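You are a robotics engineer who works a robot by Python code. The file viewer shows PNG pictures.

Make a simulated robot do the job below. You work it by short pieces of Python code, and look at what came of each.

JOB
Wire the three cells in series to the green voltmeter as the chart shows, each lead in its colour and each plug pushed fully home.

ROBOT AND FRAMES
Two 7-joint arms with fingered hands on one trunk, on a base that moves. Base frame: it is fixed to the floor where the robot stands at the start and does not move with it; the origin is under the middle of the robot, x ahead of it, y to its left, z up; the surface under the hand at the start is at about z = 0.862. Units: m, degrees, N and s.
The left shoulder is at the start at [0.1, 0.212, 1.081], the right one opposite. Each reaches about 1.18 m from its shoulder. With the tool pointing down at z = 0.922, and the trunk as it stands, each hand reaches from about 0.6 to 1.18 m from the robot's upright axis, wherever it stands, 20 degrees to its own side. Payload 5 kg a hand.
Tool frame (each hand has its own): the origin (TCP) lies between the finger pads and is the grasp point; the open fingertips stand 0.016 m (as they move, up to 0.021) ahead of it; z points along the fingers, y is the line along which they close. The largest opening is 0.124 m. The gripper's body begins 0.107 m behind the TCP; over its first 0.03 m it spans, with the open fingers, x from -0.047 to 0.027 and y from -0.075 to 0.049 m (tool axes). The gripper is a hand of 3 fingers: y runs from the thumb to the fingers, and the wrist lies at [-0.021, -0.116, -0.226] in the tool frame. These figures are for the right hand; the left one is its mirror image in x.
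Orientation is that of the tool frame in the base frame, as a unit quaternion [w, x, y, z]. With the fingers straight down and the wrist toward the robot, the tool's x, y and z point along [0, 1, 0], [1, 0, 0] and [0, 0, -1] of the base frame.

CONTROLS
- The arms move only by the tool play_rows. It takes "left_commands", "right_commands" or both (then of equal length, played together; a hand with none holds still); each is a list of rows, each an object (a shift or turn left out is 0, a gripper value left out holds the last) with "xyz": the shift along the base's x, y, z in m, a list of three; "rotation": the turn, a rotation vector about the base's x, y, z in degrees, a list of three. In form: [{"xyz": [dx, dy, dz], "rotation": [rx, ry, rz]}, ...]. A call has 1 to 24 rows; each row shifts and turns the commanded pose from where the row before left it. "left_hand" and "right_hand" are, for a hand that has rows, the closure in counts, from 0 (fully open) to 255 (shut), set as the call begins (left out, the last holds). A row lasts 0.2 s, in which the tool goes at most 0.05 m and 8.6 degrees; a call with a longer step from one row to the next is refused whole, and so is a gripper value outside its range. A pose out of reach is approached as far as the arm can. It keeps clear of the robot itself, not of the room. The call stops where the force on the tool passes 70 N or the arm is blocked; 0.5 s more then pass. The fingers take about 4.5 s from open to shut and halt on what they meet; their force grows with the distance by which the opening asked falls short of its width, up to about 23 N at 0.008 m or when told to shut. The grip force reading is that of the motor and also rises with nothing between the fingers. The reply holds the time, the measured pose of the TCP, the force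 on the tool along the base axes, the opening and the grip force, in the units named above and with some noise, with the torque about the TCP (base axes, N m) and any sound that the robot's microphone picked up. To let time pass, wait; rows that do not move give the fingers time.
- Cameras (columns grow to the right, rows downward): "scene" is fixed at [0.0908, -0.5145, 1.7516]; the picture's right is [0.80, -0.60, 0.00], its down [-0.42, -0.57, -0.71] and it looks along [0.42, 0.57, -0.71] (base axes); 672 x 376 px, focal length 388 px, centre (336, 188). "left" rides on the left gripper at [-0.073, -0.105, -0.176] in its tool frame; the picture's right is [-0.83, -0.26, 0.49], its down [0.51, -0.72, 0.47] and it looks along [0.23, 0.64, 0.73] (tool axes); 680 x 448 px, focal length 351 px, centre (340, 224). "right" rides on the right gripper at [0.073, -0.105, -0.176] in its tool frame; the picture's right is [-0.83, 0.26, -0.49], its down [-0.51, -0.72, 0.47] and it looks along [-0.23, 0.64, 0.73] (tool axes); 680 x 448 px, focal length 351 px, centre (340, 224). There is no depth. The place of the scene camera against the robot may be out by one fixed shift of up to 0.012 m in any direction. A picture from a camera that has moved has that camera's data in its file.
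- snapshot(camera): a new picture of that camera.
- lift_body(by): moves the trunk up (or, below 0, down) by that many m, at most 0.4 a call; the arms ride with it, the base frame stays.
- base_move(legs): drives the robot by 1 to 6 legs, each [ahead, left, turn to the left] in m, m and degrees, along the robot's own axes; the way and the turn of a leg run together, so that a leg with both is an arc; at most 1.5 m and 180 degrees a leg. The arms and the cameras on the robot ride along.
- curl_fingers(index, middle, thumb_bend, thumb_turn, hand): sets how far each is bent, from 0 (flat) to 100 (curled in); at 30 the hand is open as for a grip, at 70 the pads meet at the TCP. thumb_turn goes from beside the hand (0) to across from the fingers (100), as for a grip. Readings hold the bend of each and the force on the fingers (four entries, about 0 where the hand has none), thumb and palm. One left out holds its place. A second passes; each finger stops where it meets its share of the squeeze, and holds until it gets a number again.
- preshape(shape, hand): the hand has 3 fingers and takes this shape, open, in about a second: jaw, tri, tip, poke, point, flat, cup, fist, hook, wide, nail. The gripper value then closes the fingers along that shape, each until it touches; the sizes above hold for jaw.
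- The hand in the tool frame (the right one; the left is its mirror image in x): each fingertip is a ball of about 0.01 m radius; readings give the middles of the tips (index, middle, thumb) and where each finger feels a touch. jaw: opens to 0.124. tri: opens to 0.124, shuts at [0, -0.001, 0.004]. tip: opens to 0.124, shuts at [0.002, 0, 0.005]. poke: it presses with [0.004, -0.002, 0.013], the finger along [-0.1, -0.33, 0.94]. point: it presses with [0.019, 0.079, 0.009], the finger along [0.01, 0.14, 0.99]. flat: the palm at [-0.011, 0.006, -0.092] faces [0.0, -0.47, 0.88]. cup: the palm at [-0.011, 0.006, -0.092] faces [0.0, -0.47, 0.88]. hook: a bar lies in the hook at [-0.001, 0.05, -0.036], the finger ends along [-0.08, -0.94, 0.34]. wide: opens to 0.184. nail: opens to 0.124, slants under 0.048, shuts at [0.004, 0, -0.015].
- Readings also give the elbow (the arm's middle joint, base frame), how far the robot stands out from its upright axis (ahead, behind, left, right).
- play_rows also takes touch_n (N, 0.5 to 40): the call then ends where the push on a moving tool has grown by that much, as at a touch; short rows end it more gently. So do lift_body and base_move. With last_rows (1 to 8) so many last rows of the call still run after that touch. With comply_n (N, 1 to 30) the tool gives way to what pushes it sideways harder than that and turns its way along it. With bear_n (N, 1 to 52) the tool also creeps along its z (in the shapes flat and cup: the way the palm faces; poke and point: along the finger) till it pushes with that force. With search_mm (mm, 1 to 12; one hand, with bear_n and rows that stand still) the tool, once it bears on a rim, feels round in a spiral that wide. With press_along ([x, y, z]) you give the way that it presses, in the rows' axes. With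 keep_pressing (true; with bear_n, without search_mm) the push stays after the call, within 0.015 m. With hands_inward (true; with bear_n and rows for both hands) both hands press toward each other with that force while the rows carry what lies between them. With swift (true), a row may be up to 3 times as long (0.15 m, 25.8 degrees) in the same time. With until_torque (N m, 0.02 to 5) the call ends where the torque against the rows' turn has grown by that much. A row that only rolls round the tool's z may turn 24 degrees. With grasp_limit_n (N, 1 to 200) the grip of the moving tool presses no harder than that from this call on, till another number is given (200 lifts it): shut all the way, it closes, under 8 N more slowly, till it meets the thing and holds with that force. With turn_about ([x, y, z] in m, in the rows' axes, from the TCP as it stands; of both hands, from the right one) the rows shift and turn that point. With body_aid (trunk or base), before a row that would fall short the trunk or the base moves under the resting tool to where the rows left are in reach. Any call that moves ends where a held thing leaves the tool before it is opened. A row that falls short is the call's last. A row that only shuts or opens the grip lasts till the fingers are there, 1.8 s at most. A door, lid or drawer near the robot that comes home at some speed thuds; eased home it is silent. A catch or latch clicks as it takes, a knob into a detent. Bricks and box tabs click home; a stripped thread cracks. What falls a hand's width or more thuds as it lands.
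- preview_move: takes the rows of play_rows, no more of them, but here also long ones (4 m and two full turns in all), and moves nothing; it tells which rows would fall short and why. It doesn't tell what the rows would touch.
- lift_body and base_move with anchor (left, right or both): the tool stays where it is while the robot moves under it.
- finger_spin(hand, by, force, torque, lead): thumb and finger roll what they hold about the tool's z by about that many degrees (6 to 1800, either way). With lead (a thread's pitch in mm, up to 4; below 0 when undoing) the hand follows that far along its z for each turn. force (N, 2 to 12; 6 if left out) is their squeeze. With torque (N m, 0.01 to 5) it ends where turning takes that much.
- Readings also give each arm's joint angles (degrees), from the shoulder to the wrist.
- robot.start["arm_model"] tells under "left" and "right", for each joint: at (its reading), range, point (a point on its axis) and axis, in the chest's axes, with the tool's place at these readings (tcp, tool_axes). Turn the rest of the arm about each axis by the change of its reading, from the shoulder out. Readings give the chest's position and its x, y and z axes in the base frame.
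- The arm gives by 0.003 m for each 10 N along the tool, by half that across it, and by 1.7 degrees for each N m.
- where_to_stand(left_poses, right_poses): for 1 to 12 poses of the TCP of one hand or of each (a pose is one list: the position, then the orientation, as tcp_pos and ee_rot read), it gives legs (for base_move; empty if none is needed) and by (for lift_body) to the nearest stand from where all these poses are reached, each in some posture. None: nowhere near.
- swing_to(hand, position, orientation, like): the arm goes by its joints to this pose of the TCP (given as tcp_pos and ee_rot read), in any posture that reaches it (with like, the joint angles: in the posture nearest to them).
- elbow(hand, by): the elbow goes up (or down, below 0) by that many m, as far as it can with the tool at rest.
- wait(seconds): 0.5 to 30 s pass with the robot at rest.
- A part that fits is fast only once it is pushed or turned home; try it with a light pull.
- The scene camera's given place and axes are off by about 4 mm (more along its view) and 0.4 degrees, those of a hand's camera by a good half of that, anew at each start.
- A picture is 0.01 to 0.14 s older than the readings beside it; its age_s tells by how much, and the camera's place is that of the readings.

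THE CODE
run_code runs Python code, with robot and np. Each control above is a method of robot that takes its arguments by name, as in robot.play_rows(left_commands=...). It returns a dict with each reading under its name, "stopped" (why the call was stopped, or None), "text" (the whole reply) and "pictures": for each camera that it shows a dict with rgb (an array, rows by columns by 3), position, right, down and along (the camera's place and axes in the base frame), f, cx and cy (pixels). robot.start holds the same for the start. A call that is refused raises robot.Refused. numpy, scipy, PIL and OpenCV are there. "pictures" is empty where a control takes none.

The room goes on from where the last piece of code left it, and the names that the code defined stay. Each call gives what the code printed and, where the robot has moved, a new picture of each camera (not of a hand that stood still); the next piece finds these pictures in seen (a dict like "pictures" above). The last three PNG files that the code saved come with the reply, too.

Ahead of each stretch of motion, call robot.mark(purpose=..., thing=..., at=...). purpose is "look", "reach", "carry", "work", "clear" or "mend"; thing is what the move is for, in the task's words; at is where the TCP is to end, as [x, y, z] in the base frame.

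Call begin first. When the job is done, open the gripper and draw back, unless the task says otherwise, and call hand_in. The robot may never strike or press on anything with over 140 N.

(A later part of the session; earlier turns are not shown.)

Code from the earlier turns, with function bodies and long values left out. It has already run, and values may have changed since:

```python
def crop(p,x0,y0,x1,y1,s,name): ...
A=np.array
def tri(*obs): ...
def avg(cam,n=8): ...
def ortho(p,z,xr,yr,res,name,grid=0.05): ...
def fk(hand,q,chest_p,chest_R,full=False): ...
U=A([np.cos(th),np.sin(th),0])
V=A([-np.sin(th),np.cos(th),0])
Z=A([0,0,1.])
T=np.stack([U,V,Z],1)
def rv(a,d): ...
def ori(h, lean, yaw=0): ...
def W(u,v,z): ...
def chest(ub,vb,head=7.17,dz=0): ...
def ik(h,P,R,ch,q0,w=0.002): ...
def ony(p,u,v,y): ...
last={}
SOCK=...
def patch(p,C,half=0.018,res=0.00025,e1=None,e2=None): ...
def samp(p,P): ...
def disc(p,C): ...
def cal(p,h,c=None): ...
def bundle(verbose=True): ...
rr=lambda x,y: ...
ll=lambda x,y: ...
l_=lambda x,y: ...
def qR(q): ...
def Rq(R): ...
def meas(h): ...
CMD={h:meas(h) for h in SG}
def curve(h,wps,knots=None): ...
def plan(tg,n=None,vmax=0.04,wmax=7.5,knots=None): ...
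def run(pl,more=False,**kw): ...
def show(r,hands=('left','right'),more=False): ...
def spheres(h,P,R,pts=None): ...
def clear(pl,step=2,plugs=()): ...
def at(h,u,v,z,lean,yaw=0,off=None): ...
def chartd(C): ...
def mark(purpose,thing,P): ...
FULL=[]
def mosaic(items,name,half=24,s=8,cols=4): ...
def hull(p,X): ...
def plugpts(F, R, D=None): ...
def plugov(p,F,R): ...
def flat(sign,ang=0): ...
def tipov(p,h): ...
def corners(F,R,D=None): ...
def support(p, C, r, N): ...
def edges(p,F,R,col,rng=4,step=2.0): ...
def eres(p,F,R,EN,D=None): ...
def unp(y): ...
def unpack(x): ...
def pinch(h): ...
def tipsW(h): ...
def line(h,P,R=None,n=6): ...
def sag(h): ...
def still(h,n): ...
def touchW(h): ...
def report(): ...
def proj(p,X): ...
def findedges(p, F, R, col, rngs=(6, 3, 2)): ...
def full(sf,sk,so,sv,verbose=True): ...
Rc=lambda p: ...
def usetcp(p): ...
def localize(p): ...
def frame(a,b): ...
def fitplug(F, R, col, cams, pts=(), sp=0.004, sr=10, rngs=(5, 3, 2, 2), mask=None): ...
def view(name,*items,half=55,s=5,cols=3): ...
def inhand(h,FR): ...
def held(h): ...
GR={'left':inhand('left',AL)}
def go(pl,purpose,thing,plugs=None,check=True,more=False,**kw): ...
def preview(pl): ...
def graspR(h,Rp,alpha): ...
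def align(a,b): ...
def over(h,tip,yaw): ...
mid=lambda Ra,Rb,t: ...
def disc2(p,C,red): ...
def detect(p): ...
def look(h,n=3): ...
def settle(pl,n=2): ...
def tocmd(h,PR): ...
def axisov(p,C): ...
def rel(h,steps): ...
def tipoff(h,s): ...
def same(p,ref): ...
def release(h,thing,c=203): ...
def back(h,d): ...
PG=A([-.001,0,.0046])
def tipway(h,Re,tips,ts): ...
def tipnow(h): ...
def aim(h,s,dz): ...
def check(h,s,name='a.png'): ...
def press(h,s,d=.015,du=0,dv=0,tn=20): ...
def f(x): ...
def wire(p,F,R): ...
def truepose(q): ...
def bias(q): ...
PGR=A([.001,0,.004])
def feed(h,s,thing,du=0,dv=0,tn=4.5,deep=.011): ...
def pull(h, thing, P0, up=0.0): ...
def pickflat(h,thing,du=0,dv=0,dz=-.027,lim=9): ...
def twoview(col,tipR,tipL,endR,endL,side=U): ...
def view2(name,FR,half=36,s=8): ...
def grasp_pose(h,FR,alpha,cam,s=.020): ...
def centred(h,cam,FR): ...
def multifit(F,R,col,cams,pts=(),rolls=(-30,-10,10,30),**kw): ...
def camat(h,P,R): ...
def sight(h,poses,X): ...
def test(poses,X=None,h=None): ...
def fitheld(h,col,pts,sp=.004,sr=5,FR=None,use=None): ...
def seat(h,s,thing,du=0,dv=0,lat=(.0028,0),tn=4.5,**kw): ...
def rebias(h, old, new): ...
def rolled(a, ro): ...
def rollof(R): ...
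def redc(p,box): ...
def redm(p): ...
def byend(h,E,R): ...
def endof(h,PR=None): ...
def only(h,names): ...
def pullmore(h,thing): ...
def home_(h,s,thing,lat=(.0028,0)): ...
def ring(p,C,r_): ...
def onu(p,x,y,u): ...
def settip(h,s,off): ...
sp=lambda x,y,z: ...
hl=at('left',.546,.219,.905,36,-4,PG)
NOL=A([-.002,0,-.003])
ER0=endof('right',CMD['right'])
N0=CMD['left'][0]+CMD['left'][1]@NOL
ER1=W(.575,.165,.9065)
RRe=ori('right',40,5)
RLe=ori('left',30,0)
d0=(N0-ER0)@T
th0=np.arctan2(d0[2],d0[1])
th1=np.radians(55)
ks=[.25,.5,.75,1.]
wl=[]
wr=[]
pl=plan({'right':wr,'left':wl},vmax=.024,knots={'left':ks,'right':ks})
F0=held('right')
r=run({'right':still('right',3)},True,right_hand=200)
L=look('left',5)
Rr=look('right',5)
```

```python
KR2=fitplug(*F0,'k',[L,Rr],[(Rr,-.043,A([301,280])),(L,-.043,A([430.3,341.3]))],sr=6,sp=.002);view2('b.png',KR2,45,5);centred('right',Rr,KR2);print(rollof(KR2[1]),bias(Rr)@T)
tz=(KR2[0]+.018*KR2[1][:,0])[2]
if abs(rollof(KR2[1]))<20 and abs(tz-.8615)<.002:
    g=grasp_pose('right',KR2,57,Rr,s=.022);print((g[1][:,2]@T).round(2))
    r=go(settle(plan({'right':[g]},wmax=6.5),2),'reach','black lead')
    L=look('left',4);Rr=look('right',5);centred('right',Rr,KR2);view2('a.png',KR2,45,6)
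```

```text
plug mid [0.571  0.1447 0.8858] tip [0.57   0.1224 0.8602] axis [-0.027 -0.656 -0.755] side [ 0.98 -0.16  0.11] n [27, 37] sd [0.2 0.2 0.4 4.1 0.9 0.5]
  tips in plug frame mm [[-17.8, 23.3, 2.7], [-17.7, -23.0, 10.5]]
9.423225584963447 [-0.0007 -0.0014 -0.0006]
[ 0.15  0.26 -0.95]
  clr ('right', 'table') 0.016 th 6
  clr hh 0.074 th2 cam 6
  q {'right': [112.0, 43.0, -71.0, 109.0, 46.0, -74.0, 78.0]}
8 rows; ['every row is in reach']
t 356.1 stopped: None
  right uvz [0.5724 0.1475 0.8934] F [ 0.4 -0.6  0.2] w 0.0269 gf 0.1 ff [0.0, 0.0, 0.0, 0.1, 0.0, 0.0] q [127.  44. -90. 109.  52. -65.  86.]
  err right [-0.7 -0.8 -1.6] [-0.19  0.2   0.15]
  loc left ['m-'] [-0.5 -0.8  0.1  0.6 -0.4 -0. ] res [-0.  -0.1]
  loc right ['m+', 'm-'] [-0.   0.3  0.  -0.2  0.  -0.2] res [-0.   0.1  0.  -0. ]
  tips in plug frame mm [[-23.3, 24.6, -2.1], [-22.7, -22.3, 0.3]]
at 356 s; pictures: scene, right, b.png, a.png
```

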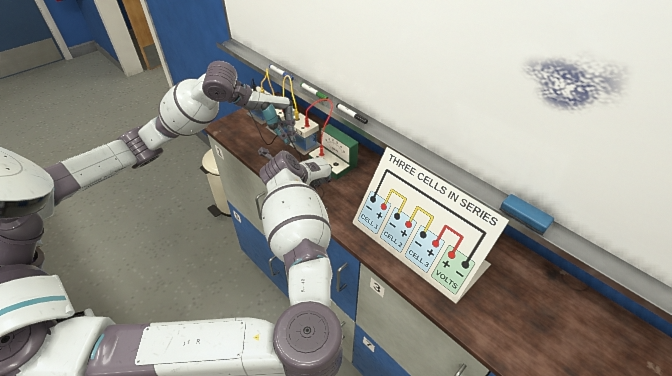

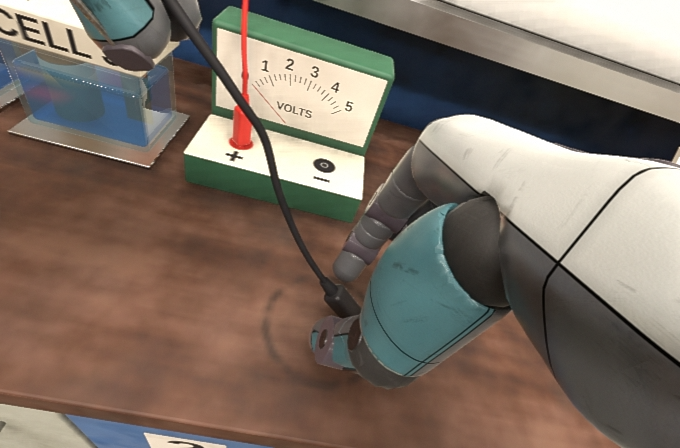

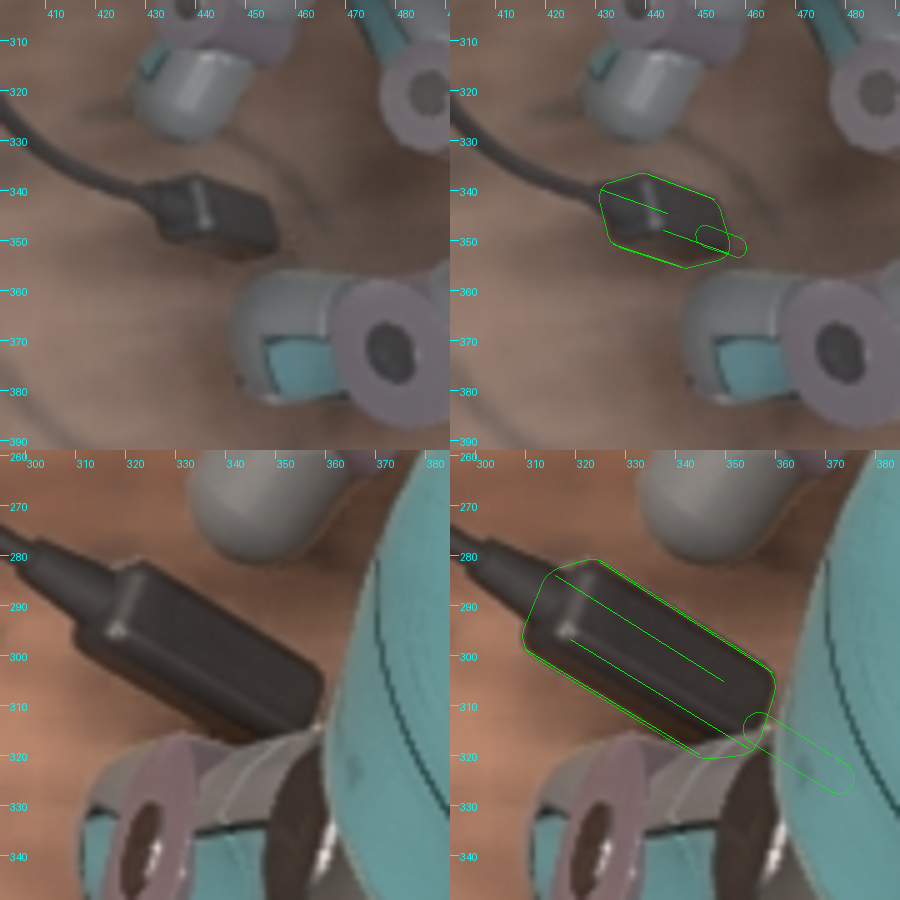

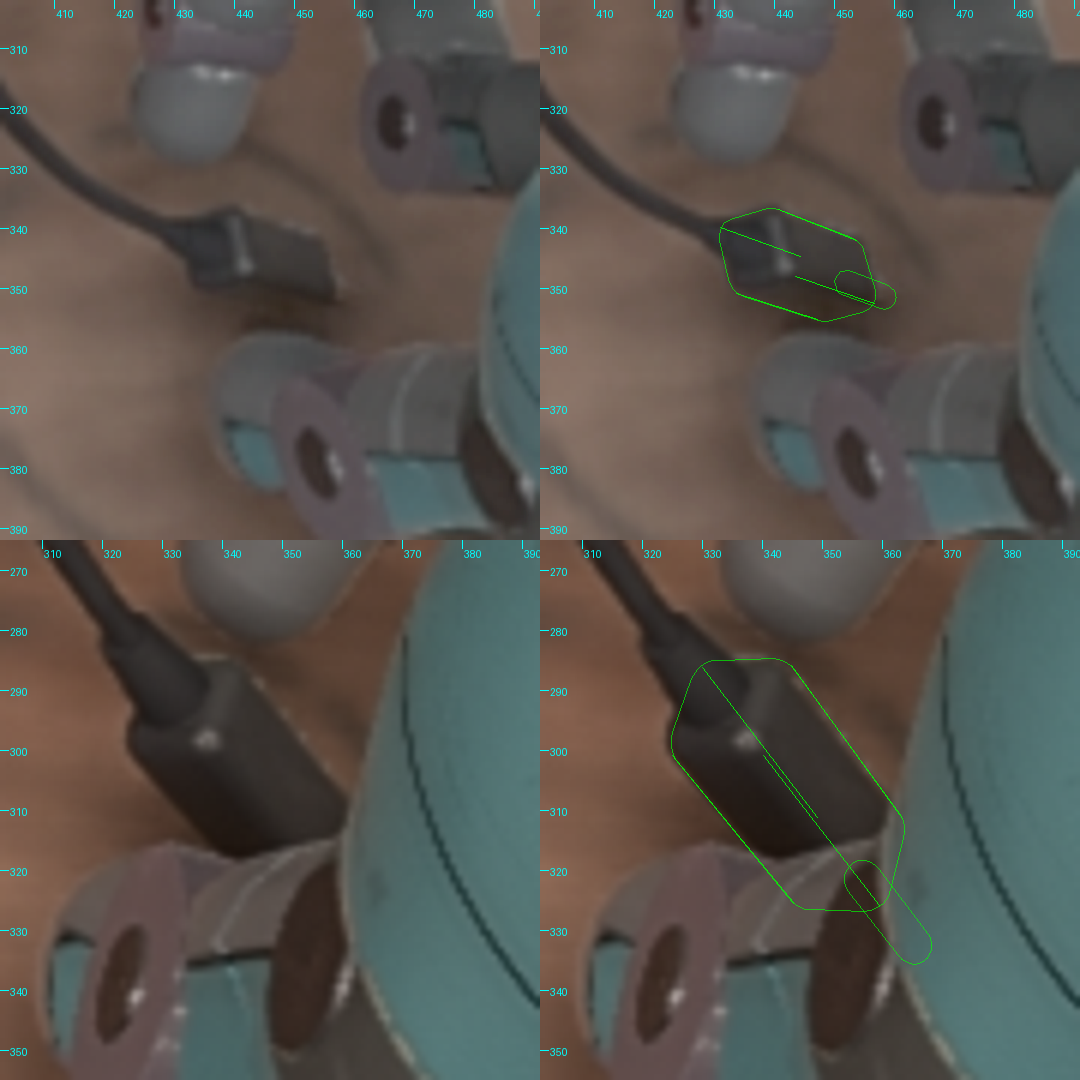

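```python
r=run({'right':still('right',5)},True,right_hand=255,grasp_limit_n=16);print(last.get('right_touch'))
GR['right']=inhand('right',KR2);L=look('left',4);Rr=look('right',5);view2('a.png',held('right'),45,6)
C=SOCK['m-'];res=[]
for yw in (42,52):
    hr=over('right',C+.011*Z,yw);E=endof('right',hr)
    for az in (45,55,65,75):
      for z in (.99,1.02):
        rr=np.sqrt(.12**2-(z-E[2])**2);N=E+W(-rr*np.cos(np.radians(az)),rr*np.sin(np.radians(az)),0);N[2]=z
        t=np.linspace(0,1,30)[:,None];B=(1-t)**3*E+3*(1-t)**2*t*(E+.05*Z)+3*(1-t)*t*t*(N+(E-N)*.3+.035*Z)+t**3*N
        for ln in (50,60,68):
          for y2 in (-10,0,10,20,30):
            hl=at('left',*(N@T),ln,y2,NOL);s_=sight('left',{'left':hl,'right':hr},C+.006*Z);q=camat('left',*hl)
            dc=np.linalg.norm(proj(q,B)-proj(q,C+.006*Z),axis=1).min()
            Cs,rs,nm_=spheres('left',*hl);Cr,rr_,_=spheres('right',*hr);hh=(np.linalg.norm(Cs[:,None]-Cr[None],axis=2)-rs[:,None]-rr_[None]).min();um=(Cs@U+rs).max()
            if hh>.035 and um<.685 and dc>14: res.append((float(s_[2][0]),yw,az,z,ln,y2,(N@T).round(3).tolist(),s_[0].tolist(),s_[1],round(dc),round(float(hh),3),round(float(um),3)))
for x in sorted(res,reverse=True)[:14]: print(x)
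```

```text
t 358.4 stopped: None
  right uvz [0.5724 0.1476 0.8934] F [-0.  -0.2  0.4] w 0.0089 gf 16.2 ff [14.4, 0.0, 0.0, 0.1, 14.4, 0.1] q [127.  44. -90. 109.  52. -65.  85.]
    bend [69.0, 100.0, 65.0, 100.0] tips [[0.0029, 0.0096, 0.0046], [-0.0118, -0.0036, -0.0695], [-0.0012, -0.0157, 0.003]]
  err right [-0.7 -0.7 -1.6] [-0.19  0.2   0.15]
[[0.0013, 0.0033, 0.0047], None, [0.0, -0.0088, 0.0025]]
  loc left ['m-'] [-0.4 -0.8  0.1  0.6 -0.3 -0. ] res [-0.  -0.1]
  loc right ['m+', 'm-'] [-0.   0.3  0.  -0.2  0.  -0.1] res [-0.  0.  0. -0.]
(0.0123, 52, 65, 0.99, 68, 30, [0.65, 0.279, 0.99], [379.0, 376.0], 'dist 0.35 el 40 az -39', 62, 0.06, 0.68)
(0.0116, 42, 65, 0.99, 68, 30, [0.65, 0.279, 0.99], [379.0, 376.0], 'dist 0.35 el 40 az -39', 62, 0.071, 0.68)
(0.0101, 52, 55, 0.99, 60, 30, [0.632, 0.269, 0.99], [392.0, 347.0], 'dist 0.35 el 43 az -33', 58, 0.051, 0.662)
(0.0097, 42, 55, 0.99, 60, 30, [0.632, 0.269, 0.99], [392.0, 347.0], 'dist 0.35 el 43 az -33', 58, 0.063, 0.662)
(0.0096, 52, 65, 0.99, 60, 30, [0.65, 0.279, 0.99], [400.0, 368.0], 'dist 0.35 el 44 az -38', 59, 0.061, 0.679)
(0.0091, 52, 65, 1.02, 68, 30, [0.655, 0.269, 1.02], [349.0, 389.0], 'dist 0.36 el 45 az -38', 57, 0.059, 0.685)
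(0.0087, 52, 55, 0.99, 68, 30, [0.632, 0.269, 0.99], [372.0, 355.0], 'dist 0.36 el 39 az -35', 60, 0.051, 0.662)
(0.0087, 42, 65, 0.99, 60, 30, [0.65, 0.279, 0.99], [400.0, 368.0], 'dist 0.35 el 44 az -38', 59, 0.072, 0.679)
(0.0087, 42, 55, 0.99, 68, 30, [0.632, 0.269, 0.99], [372.0, 355.0], 'dist 0.36 el 39 az -35', 60, 0.062, 0.662)
(0.0082, 42, 65, 1.02, 68, 30, [0.655, 0.269, 1.02], [349.0, 389.0], 'dist 0.36 el 45 az -38', 57, 0.069, 0.685)
(0.0081, 52, 45, 0.99, 50, 10, [0.616, 0.256, 0.99], [378.0, 285.0], 'dist 0.36 el 46 az -37', 24, 0.05, 0.661)
(0.0075, 52, 55, 0.99, 50, 10, [0.632, 0.269, 0.99], [393.0, 300.0], 'dist 0.36 el 47 az -41', 39, 0.058, 0.676)
(0.0075, 42, 45, 0.99, 50, 20, [0.616, 0.256, 0.99], [393.0, 300.0], 'dist 0.36 el 47 az -31', 39, 0.058, 0.655)
(0.0074, 42, 45, 0.99, 50, 10, [0.616, 0.256, 0.99], [378.0, 285.0], 'dist 0.36 el 46 az -37', 24, 0.061, 0.661)
at 358 s; pictures: scene, right, a.png
```

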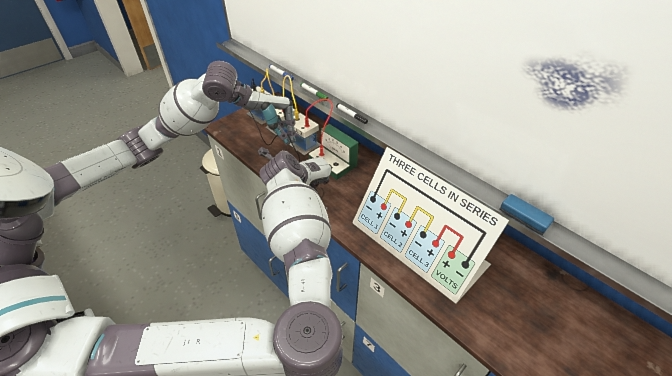

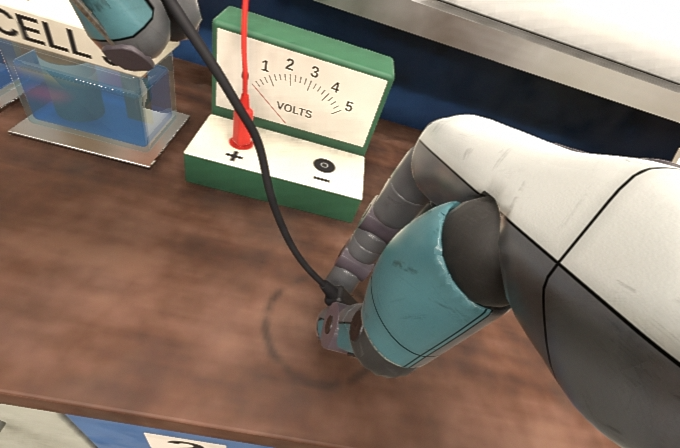

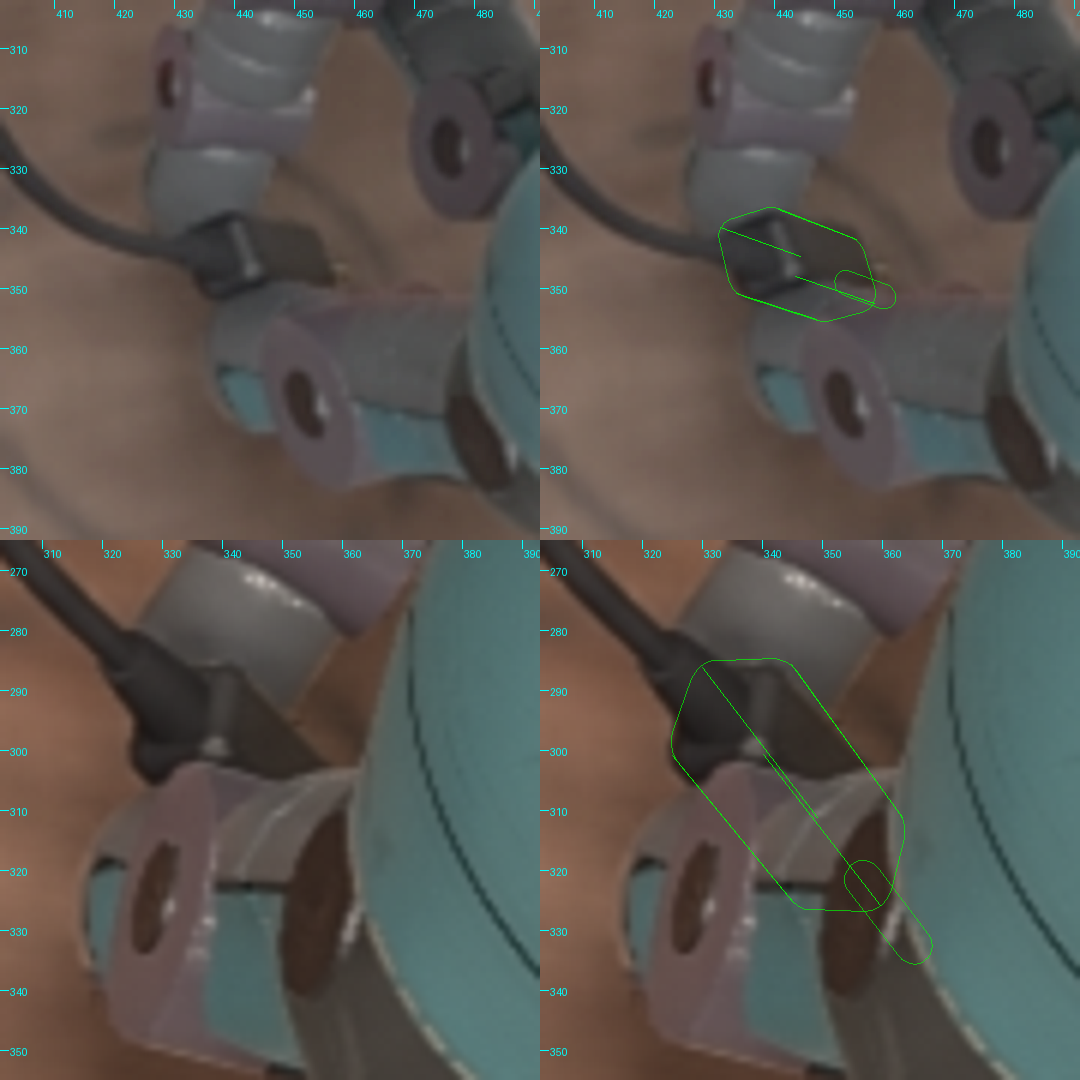

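```python
F3=fitheld('right','k',[(Rr,-.043,A([322.8,283])),(L,-.043,A([430.5,343.8])),(L,.0178,A([459.8,348.3]))],sp=.003,sr=6);print(tipnow('right')@T);view2('b.png',F3,36,6)
hr=over('right',C+.013*Z,48);hl=at('left',.635,.27,.985,60,25,NOL)
t0=tipnow('right')-sag('right');ks=[.2,.68,1.]
wr=tipway('right',hr[1],[t0+W(.008,.004,.022),W(.662,.163,.912),C+.013*Z],[.15,.85,1])
wl=[(CMD['left'][0]+(hl[0]-CMD['left'][0])*k,mid(CMD['left'][1],hl[1],k)) for k in (.1,.75,1)]
pl=plan({'right':wr,'left':wl},vmax=.025,wmax=6,knots={'left':ks,'right':ks})
ch_=[np.linalg.norm(endof('right',(pl['right']['P'][i],pl['right']['R'][i]))-pl['left']['P'][i]-pl['left']['R'][i]@NOL).round(3).item() for i in range(len(pl['left']['P']))];print(ch_)
if max(ch_)<=ch_[0]+.001:
    r=go(settle(pl,2),'carry','black lead',more=True)
    Lo,Ro=L,Rr;L=look('left',6);Rr=look('right',5);F2=rebias('right',Ro,Rr);view2('a.png',F2,36,8)
```

```text
axis [ 0.042 -0.695 -0.718] [23, 20]
  tips in plug frame mm [[-23.6, 11.6, -1.2], [-22.8, -14.1, -0.5]]
[0.5728 0.1209 0.8614]
[0.147, 0.146, 0.143, 0.139, 0.133, 0.127, 0.121, 0.115, 0.11, 0.106, 0.104, 0.105, 0.107, 0.109, 0.111, 0.113, 0.115, 0.116, 0.117, 0.118]
  clr ('right', 'table') 0.016 th 0
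  clr hh 0.06 th th2 18
  clr ('right', 'face') 0.007 idx 21
  clr ('left', 'cells') 0.034 mid 21
  clr ('right', 'deck') 0.039 idx 21
  q {'right': [84.0, 18.0, -32.0, 100.0, 10.0, -75.0, 105.0], 'left': [87.0, 32.0, -35.0, 108.0, 33.0, -65.0, 96.0]}
21 rows; ['every row is in reach']
t 362.9 stopped: None
  right uvz [0.6966 0.1711 0.9421] F [-0.6  1.   0.1] w 0.0084 gf 16.2 ff [14.5, 0.1, 0.0, 0.0, 14.7, 0.1] q [114.  38. -77. 100.  26. -64. 141.]
    bend [69.0, 100.0, 65.0, 100.0] tips [[0.0037, 0.0101, 0.0053], [-0.0124, -0.0031, -0.0717], [-0.0004, -0.0159, 0.003]]
  left uvz [0.6342 0.2678 0.9838] F [-0.2 -0.1 -0.8] w 0.0 gf 7.9 ff [0.0, 0.1, 0.0, 0.0, 0.0, 0.0] q [ 84.  28. -30. 108.  32. -67.  91.]
    bend [69.0, 100.0, 70.0, 100.0] tips [[-0.0041, 0.0051, 0.0052], [0.0126, -0.003, -0.0701], [0.0017, -0.0083, 0.0041]]
  * left joints allow a turn about the tool's z of [60.0, -100.0]
  err right [-1.5  0.6 -1.6] [0.02 0.32 0.33]
  err left [-1.5 -0.7  2. ] [ 0.2  -0.07 -0.18]
  loc left ['c2-', 'c2+', 'm-'] [-1.9  0.3  1.9  0.4 -0.9 -0.9] res [-0.1  0.1  0.1  0.  -0.1 -0.1]
  loc right ['m+'] [ 0.8 -0.4  0.3  0.3  0.4 -0.2] res [ 0. -0.]
at 365 s; pictures: scene, right, left, b.png, a.png
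```

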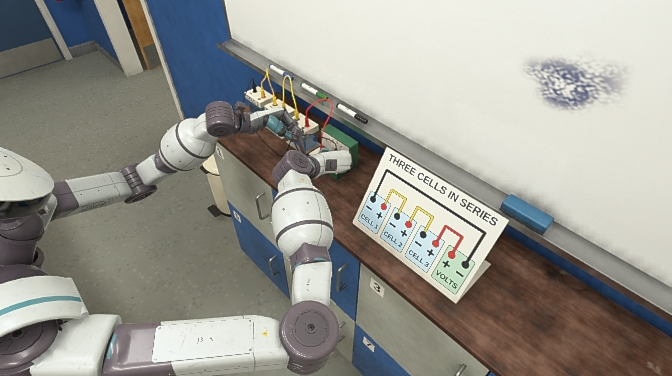

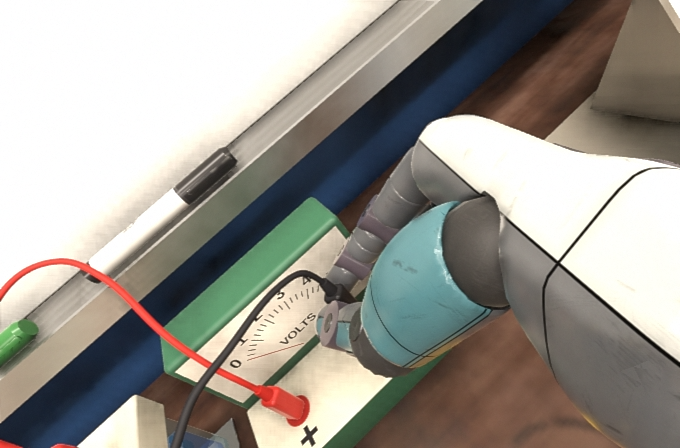

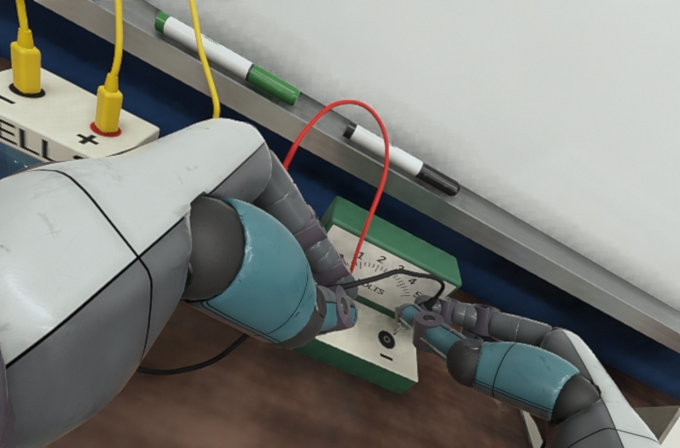

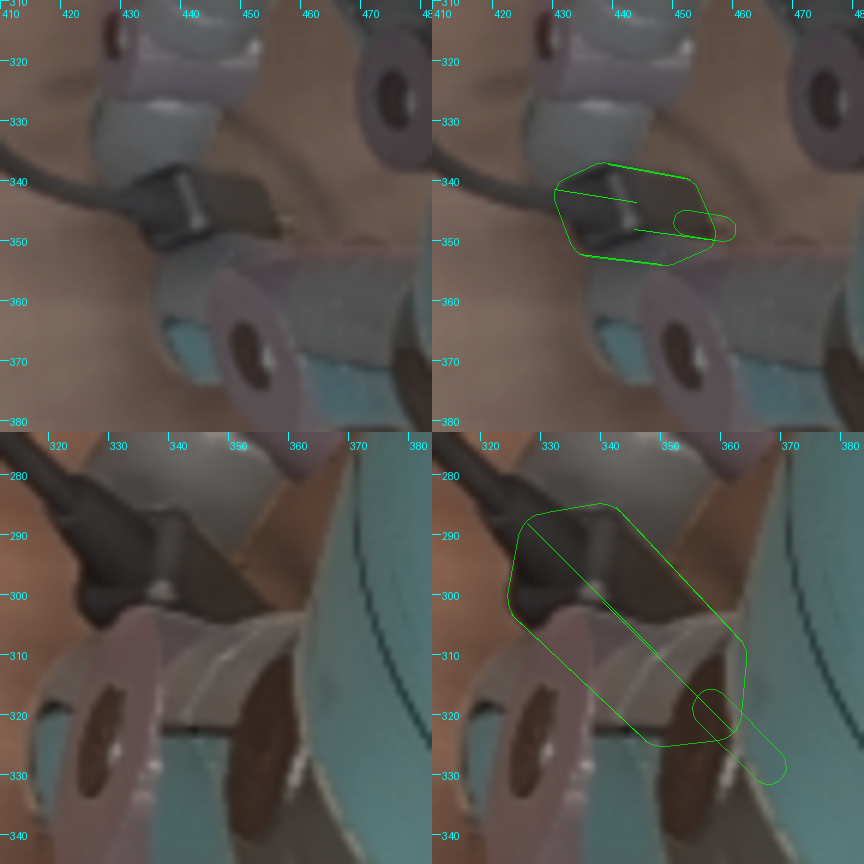

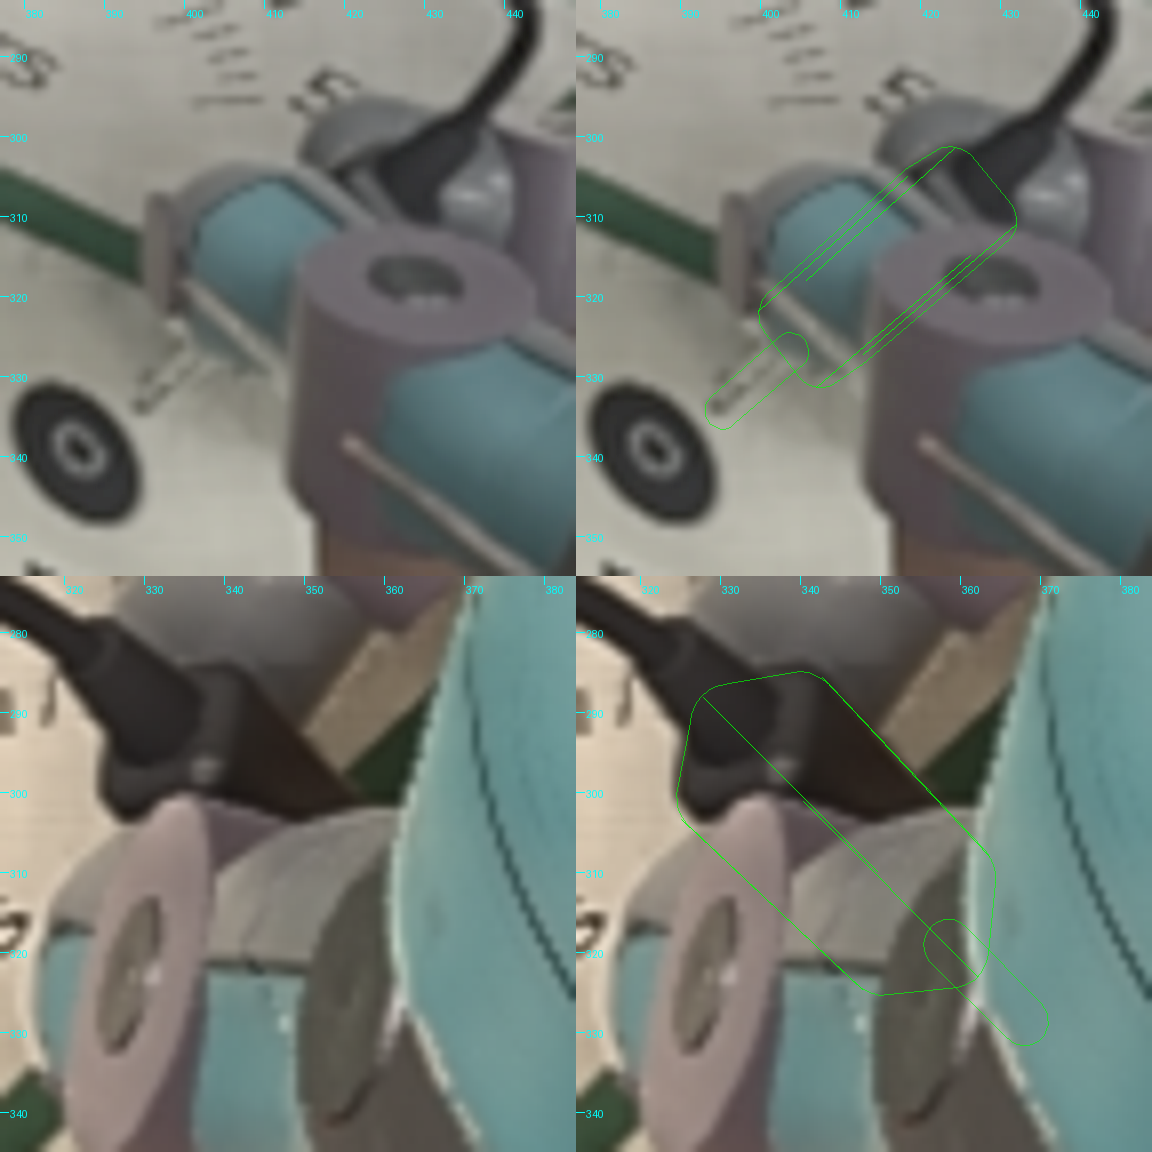

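```python
c0=proj(L,C);print(c0,[(proj(L,C+.001*d)-c0).round(2) for d in (U,V,Z)])
X,e=tri((L,435,298.8),(Rr,322.8,281.5));print(((X-C)@T*1e3).round(1),e,bias(Rr)@T)
F3=fitheld('right','k',[(L,.0178,A([393.9,334.8])),(L,-.043,A([435,298.8])),(Rr,-.043,A([322.8,281.5]))],FR=F2,sp=.002,sr=2.5);print(tipoff('right','m-'))
g=aim('right','m-',.003)
r=go(settle({'right':line('right',*g,3)},2),'carry','black lead',check=False)
Lo,Ro=L,Rr;L=look('left',8);Rr=look('right',5);print(tipoff('right','m-'),((rebias('right',Ro,Rr)[0]-held('right')[0])@T*1e3).round(1),bias(Rr)@T)
mosaic([(L,(391,335),[]),(L,(391,335),[ring(L,C,.002),ring(L,C,.009)]+axisov(L,C)+plugov(L,*held('right')))],'a.png',16,16,2)
```

```text
[386.5684 339.4498] [array([ 0.02, -0.88]), array([-0.88, -0.4 ]), array([ 0.57, -0.5 ])]
[ 0.4 -1.8 71.8] [array([-0.1,  0.2]), array([-0.2, -0.2])] [ 0.0002 -0.0019  0.0003]
  axis [ 0.016  0.032 -0.999] [24, 29]
  tips in plug frame mm [[-23.3, 11.5, -1.4], [-22.9, -14.9, -0.6]]
[ 0.5  0.1 11.6]
t 366.1 stopped: None
  right uvz [0.6964 0.171  0.9339] F [-1.   0.  -0.4] w 0.008 gf 15.9 ff [14.3, 0.1, 0.0, 0.0, 14.5, 0.0] q [114.  37. -78. 100.  27. -65. 139.]
  err right [-1.8 -0.6 -1.3] [0.18 0.37 0.14]
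  loc left ['c2-', 'c2+', 'm-'] [-1.9  0.3  2.   0.3 -1.  -0.7] res [-0.1  0.1  0.1  0.  -0.1 -0.1]
  loc right ['m+'] [ 0.7  0.2 -0.  -0.1  0.3 -0.2] res [0. 0.]
[-0.4 -1.2  3.3] [-1.   1.1  0.1] [-0.0007 -0.0008  0.0005]
at 368 s; pictures: scene, right, a.png
```

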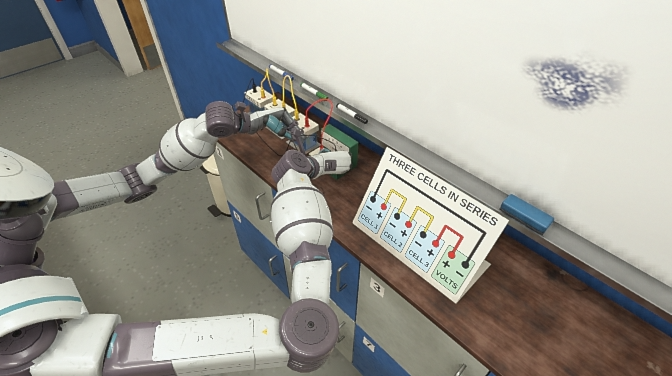

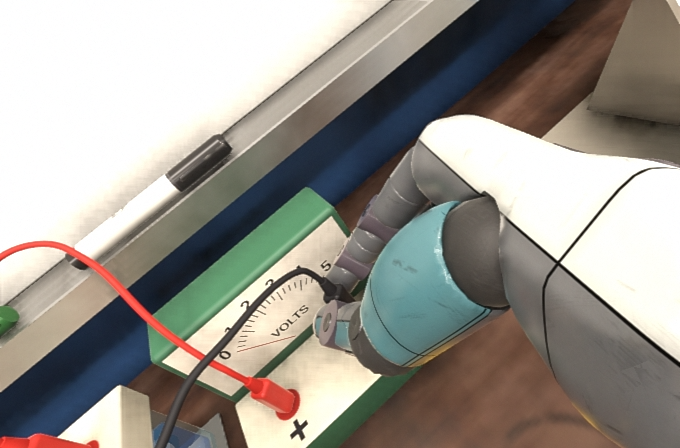

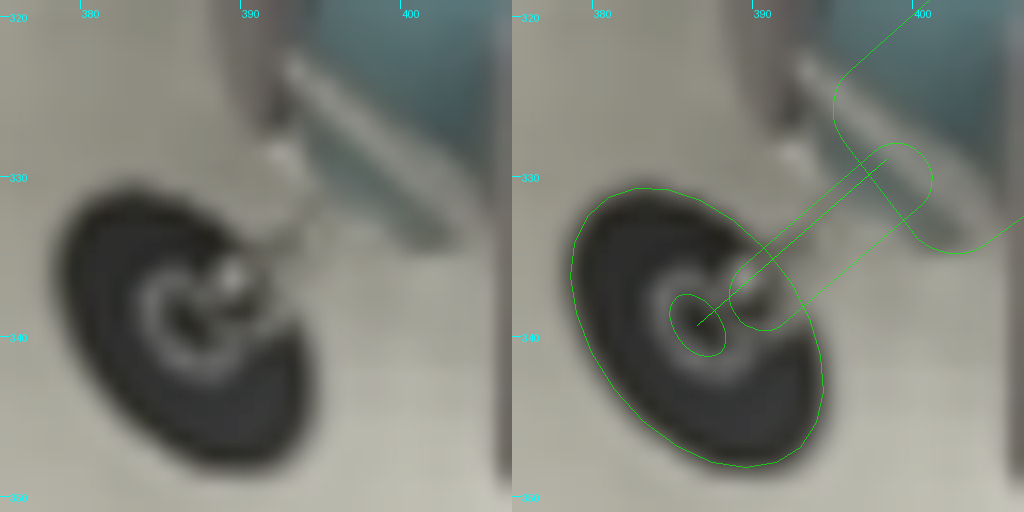

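```python
settip('right','m-',(-1.1,-.3,3.4))
r=seat('right','m-','black lead',lat=(.0016,-.0018),tn=5.5);print(FULL)
L=look('left',6);Rr=look('right');mosaic([(L,(391,335),[]),(L,(391,335),[ring(L,C,.002),ring(L,C,.009)]+axisov(L,C))],'a.png',16,16,2)
```

```text
t 371.3 stopped: None
  right uvz [0.6973 0.1711 0.9216] F [0.3 0.6 2.1] w 0.008 gf 16.5 ff [14.5, 0.0, 0.1, 0.0, 14.5, 0.0] q [113.  37. -78.  99.  25. -64. 140.]
    bend [69.0, 100.0, 66.0, 100.0] tips [[0.0037, 0.0101, 0.0053], [-0.0124, -0.0031, -0.0717], [0.0012, -0.016, 0.0034]]
  err right [-2.  -0.9  0.8] [0.   0.25 0.31]
tip [-0.1 -0.3 -8.9]
t 374.5 stopped: None
  right uvz [0.6971 0.1702 0.9097] F [-1.4  2.2 15.7] w 0.0091 gf 16.1 ff [15.0, 0.1, 0.1, 0.1, 17.8, 0.1] q [113.  37. -79.  99.  24. -63. 141.]
    bend [69.0, 100.0, 65.0, 100.0] tips [[0.0037, 0.0101, 0.0053], [-0.0124, -0.0031, -0.0717], [0.0024, -0.0173, 0.003]]
  * heard snap
  err right [-3.8  0.1  8.5] [ 0.27 -0.26  0.38]
tip [  0.1  -1.  -20.8]
t 376.2 stopped: None
  right uvz [0.6971 0.1717 0.912 ] F [-1.8 -0.4 -1. ] w 0.0082 gf 15.9 ff [14.1, 0.0, 0.0, 0.0, 15.2, 0.0] q [113.  37. -78.  99.  25. -64. 140.]
  err right [-2.7  0.3 -1.3] [0.01 0.42 0.21]
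rise mm [-0.   1.5  2.3]
pull [-1.7, -0.5, -0.13]
t 377.3 stopped: None
  right uvz [0.6976 0.1719 0.9123] F [-3.3  0.5 -2.3] w 0.0082 gf 16.1 ff [13.3, 0.0, 0.0, 0.0, 15.7, 0.0] q [113.  37. -78.  99.  25. -64. 140.]
  err right [-2.2  0.5 -2. ] [0.08 0.54 0.28]
[-3.62, -0.76, -2.5] [0.5 0.1 0.3]
['c2-', 'c1+', 'c3-', 'c2+', 'm+', 'c3+', 'c1-', 'm-']
  loc left ['c2-', 'c2+'] [-0.1  0.7  0.4 -0.4  0.2 -0.4] res [ 0.   0.1 -0.  -0.1]
  loc right ['m+'] [ 0.6 -0.2  0.2  0.1  0.3 -0.1] res [ 0. -0.]
at 377 s; pictures: scene, right, a.png
```

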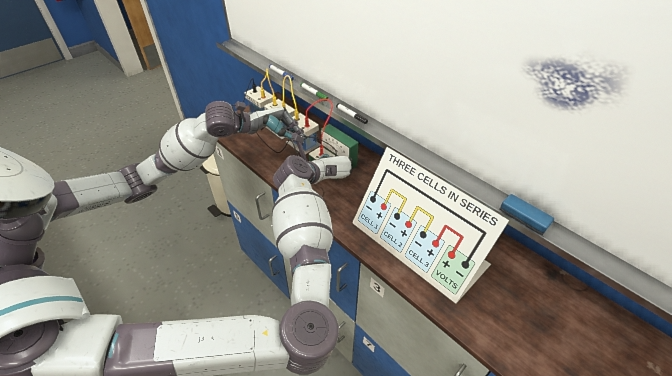

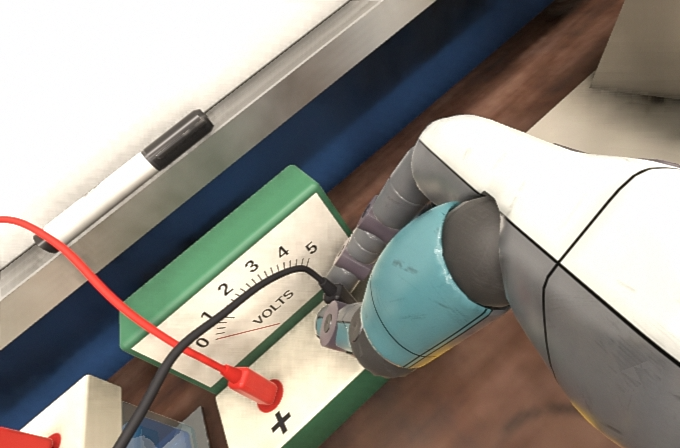

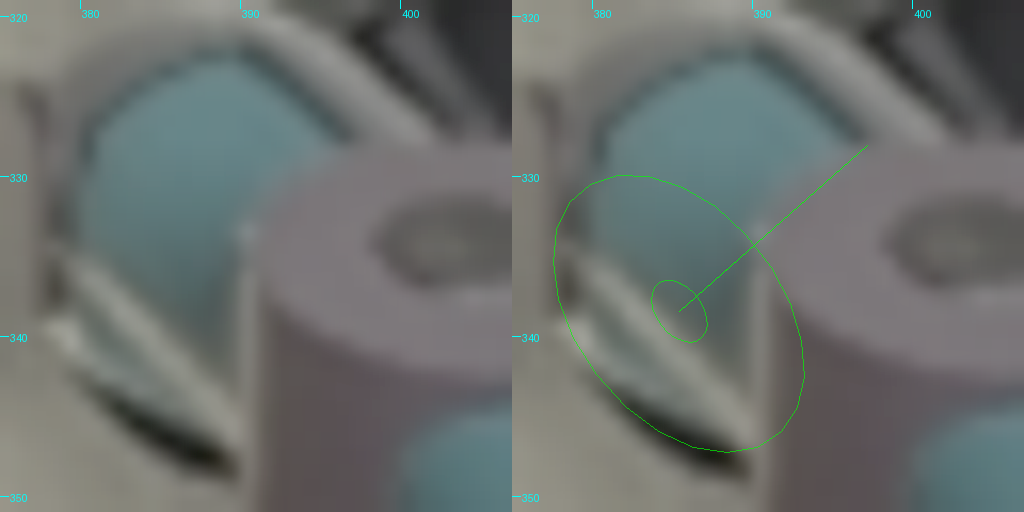

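```python
mark('clear','black lead',meas('right')[0]);r=run({'right':still('right',2),'left':still('left',2)},right_hand=208,left_hand=198)
hr=at('right',.53,.10,1.01,44,5,PGR);hl=at('left',.53,.44,1.03,48,8,PG)
pl=plan({'right':[back('right',.04),hr],'left':[back('left',.04),hl]},vmax=.03,wmax=6.5,knots={'right':[.25,1],'left':[.25,1]})
r=go(settle(pl,1),'clear','black lead',more=True)
L=look('left',8);Rr=look('right',8);SC=avg('scene',8)
crop(Rr,0,30,400,330,3.2,'r.png');crop(L,0,0,680,448,1.8,'l.png');crop(SC,200,40,400,230,5,'s.png')
```

```text
t 379.9 stopped: None
  right uvz [0.6973 0.1719 0.9122] F [-0.1  0.   0. ] w 0.0232 gf 0.1 ff [0.0, 0.0, 0.0, 0.1, 0.0, 0.0] q [113.  37. -78.  99.  25. -64. 140.]
  left uvz [0.6343 0.2708 0.9829] F [ 0.6  0.1 -0.6] w 0.0251 gf 0.0 ff [0.0, 0.0, 0.0, 0.0, 0.1, 0.0] q [ 84.  28. -30. 108.  32. -68.  91.]
  * left joints allow a turn about the tool's z of [60.0, -100.0]
  err right [-2.5  0.5 -2.1] [0.15 0.3  0.27]
  err left [-1.4  2.2  1.1] [ 0.2  -0.07 -0.18]
  clr ('left', 'cells') 0.034 mid 0
  clr ('right', 'table') 0.038 idx 0
  clr ('right', 'deck') 0.009 idx 0
  clr ('right', 'face') 0.005 idx 0
  clr ('right', 'm+') 0.039 th 0
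  clr ('right', 'm-') -0.004 th 2
  clr hh 0.063 th th2 0
  q {'right': [104.0, 55.0, -51.0, 111.0, 74.0, -59.0, 70.0], 'left': [98.0, 64.0, -44.0, 113.0, 78.0, -56.0, 71.0]}
14 rows; ['every row is in reach']
t 382.9 stopped: None
  right uvz [0.5266 0.0972 1.0113] F [-0.  -0.9  0.5] w 0.023 gf 0.1 ff [0.0, 0.1, 0.0, 0.2, 0.0, 0.0] q [126.  60. -80. 111.  80. -46.  74.]
    bend [62.0, 93.0, 63.0, 100.0] tips [[0.0023, 0.0212, 0.0048], [-0.0121, -0.0041, -0.057], [-0.0002, -0.0227, 0.0038]]
  left uvz [0.5284 0.4438 1.034 ] F [ 0.2 -0.1  0. ] w 0.0251 gf 0.1 ff [0.0, 0.0, 0.1, 0.0, 0.0, 0.1] q [ 83.  50. -18. 113.  70. -73.  65.]
    bend [60.0, 93.0, 61.0, 100.0] tips [[-0.0016, 0.0235, 0.0058], [0.0134, -0.0037, -0.0568], [-0.0001, -0.0242, 0.0044]]
  * left joints allow a turn about the tool's z of [210.0, -130.0]
  err right [-3.1  0.7 -0.9] [-0.06  0.19  0.18]
  err left [-1.  -0.2  1.7] [-0.19 -0.35  0.03]
  loc left ['c3+', 'm+', 'm-'] [-0.8  0.   0.2  0.1 -0.7 -0.1] res [-0.   0.1 -0.1 -0.1  0.1 -0. ]
  loc right ['c1+', 'c2+', 'c3+', 'm+', 'm-'] [ 1.6  0.3 -1.2 -0.2 -0.4 -1.1] res [-0.2  0.1 -0.1  0.   0.1  0.1  0.1 -0.1  0.1 -0. ]
at 383 s; pictures: scene, right, left, r.png, l.png, s.png
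```

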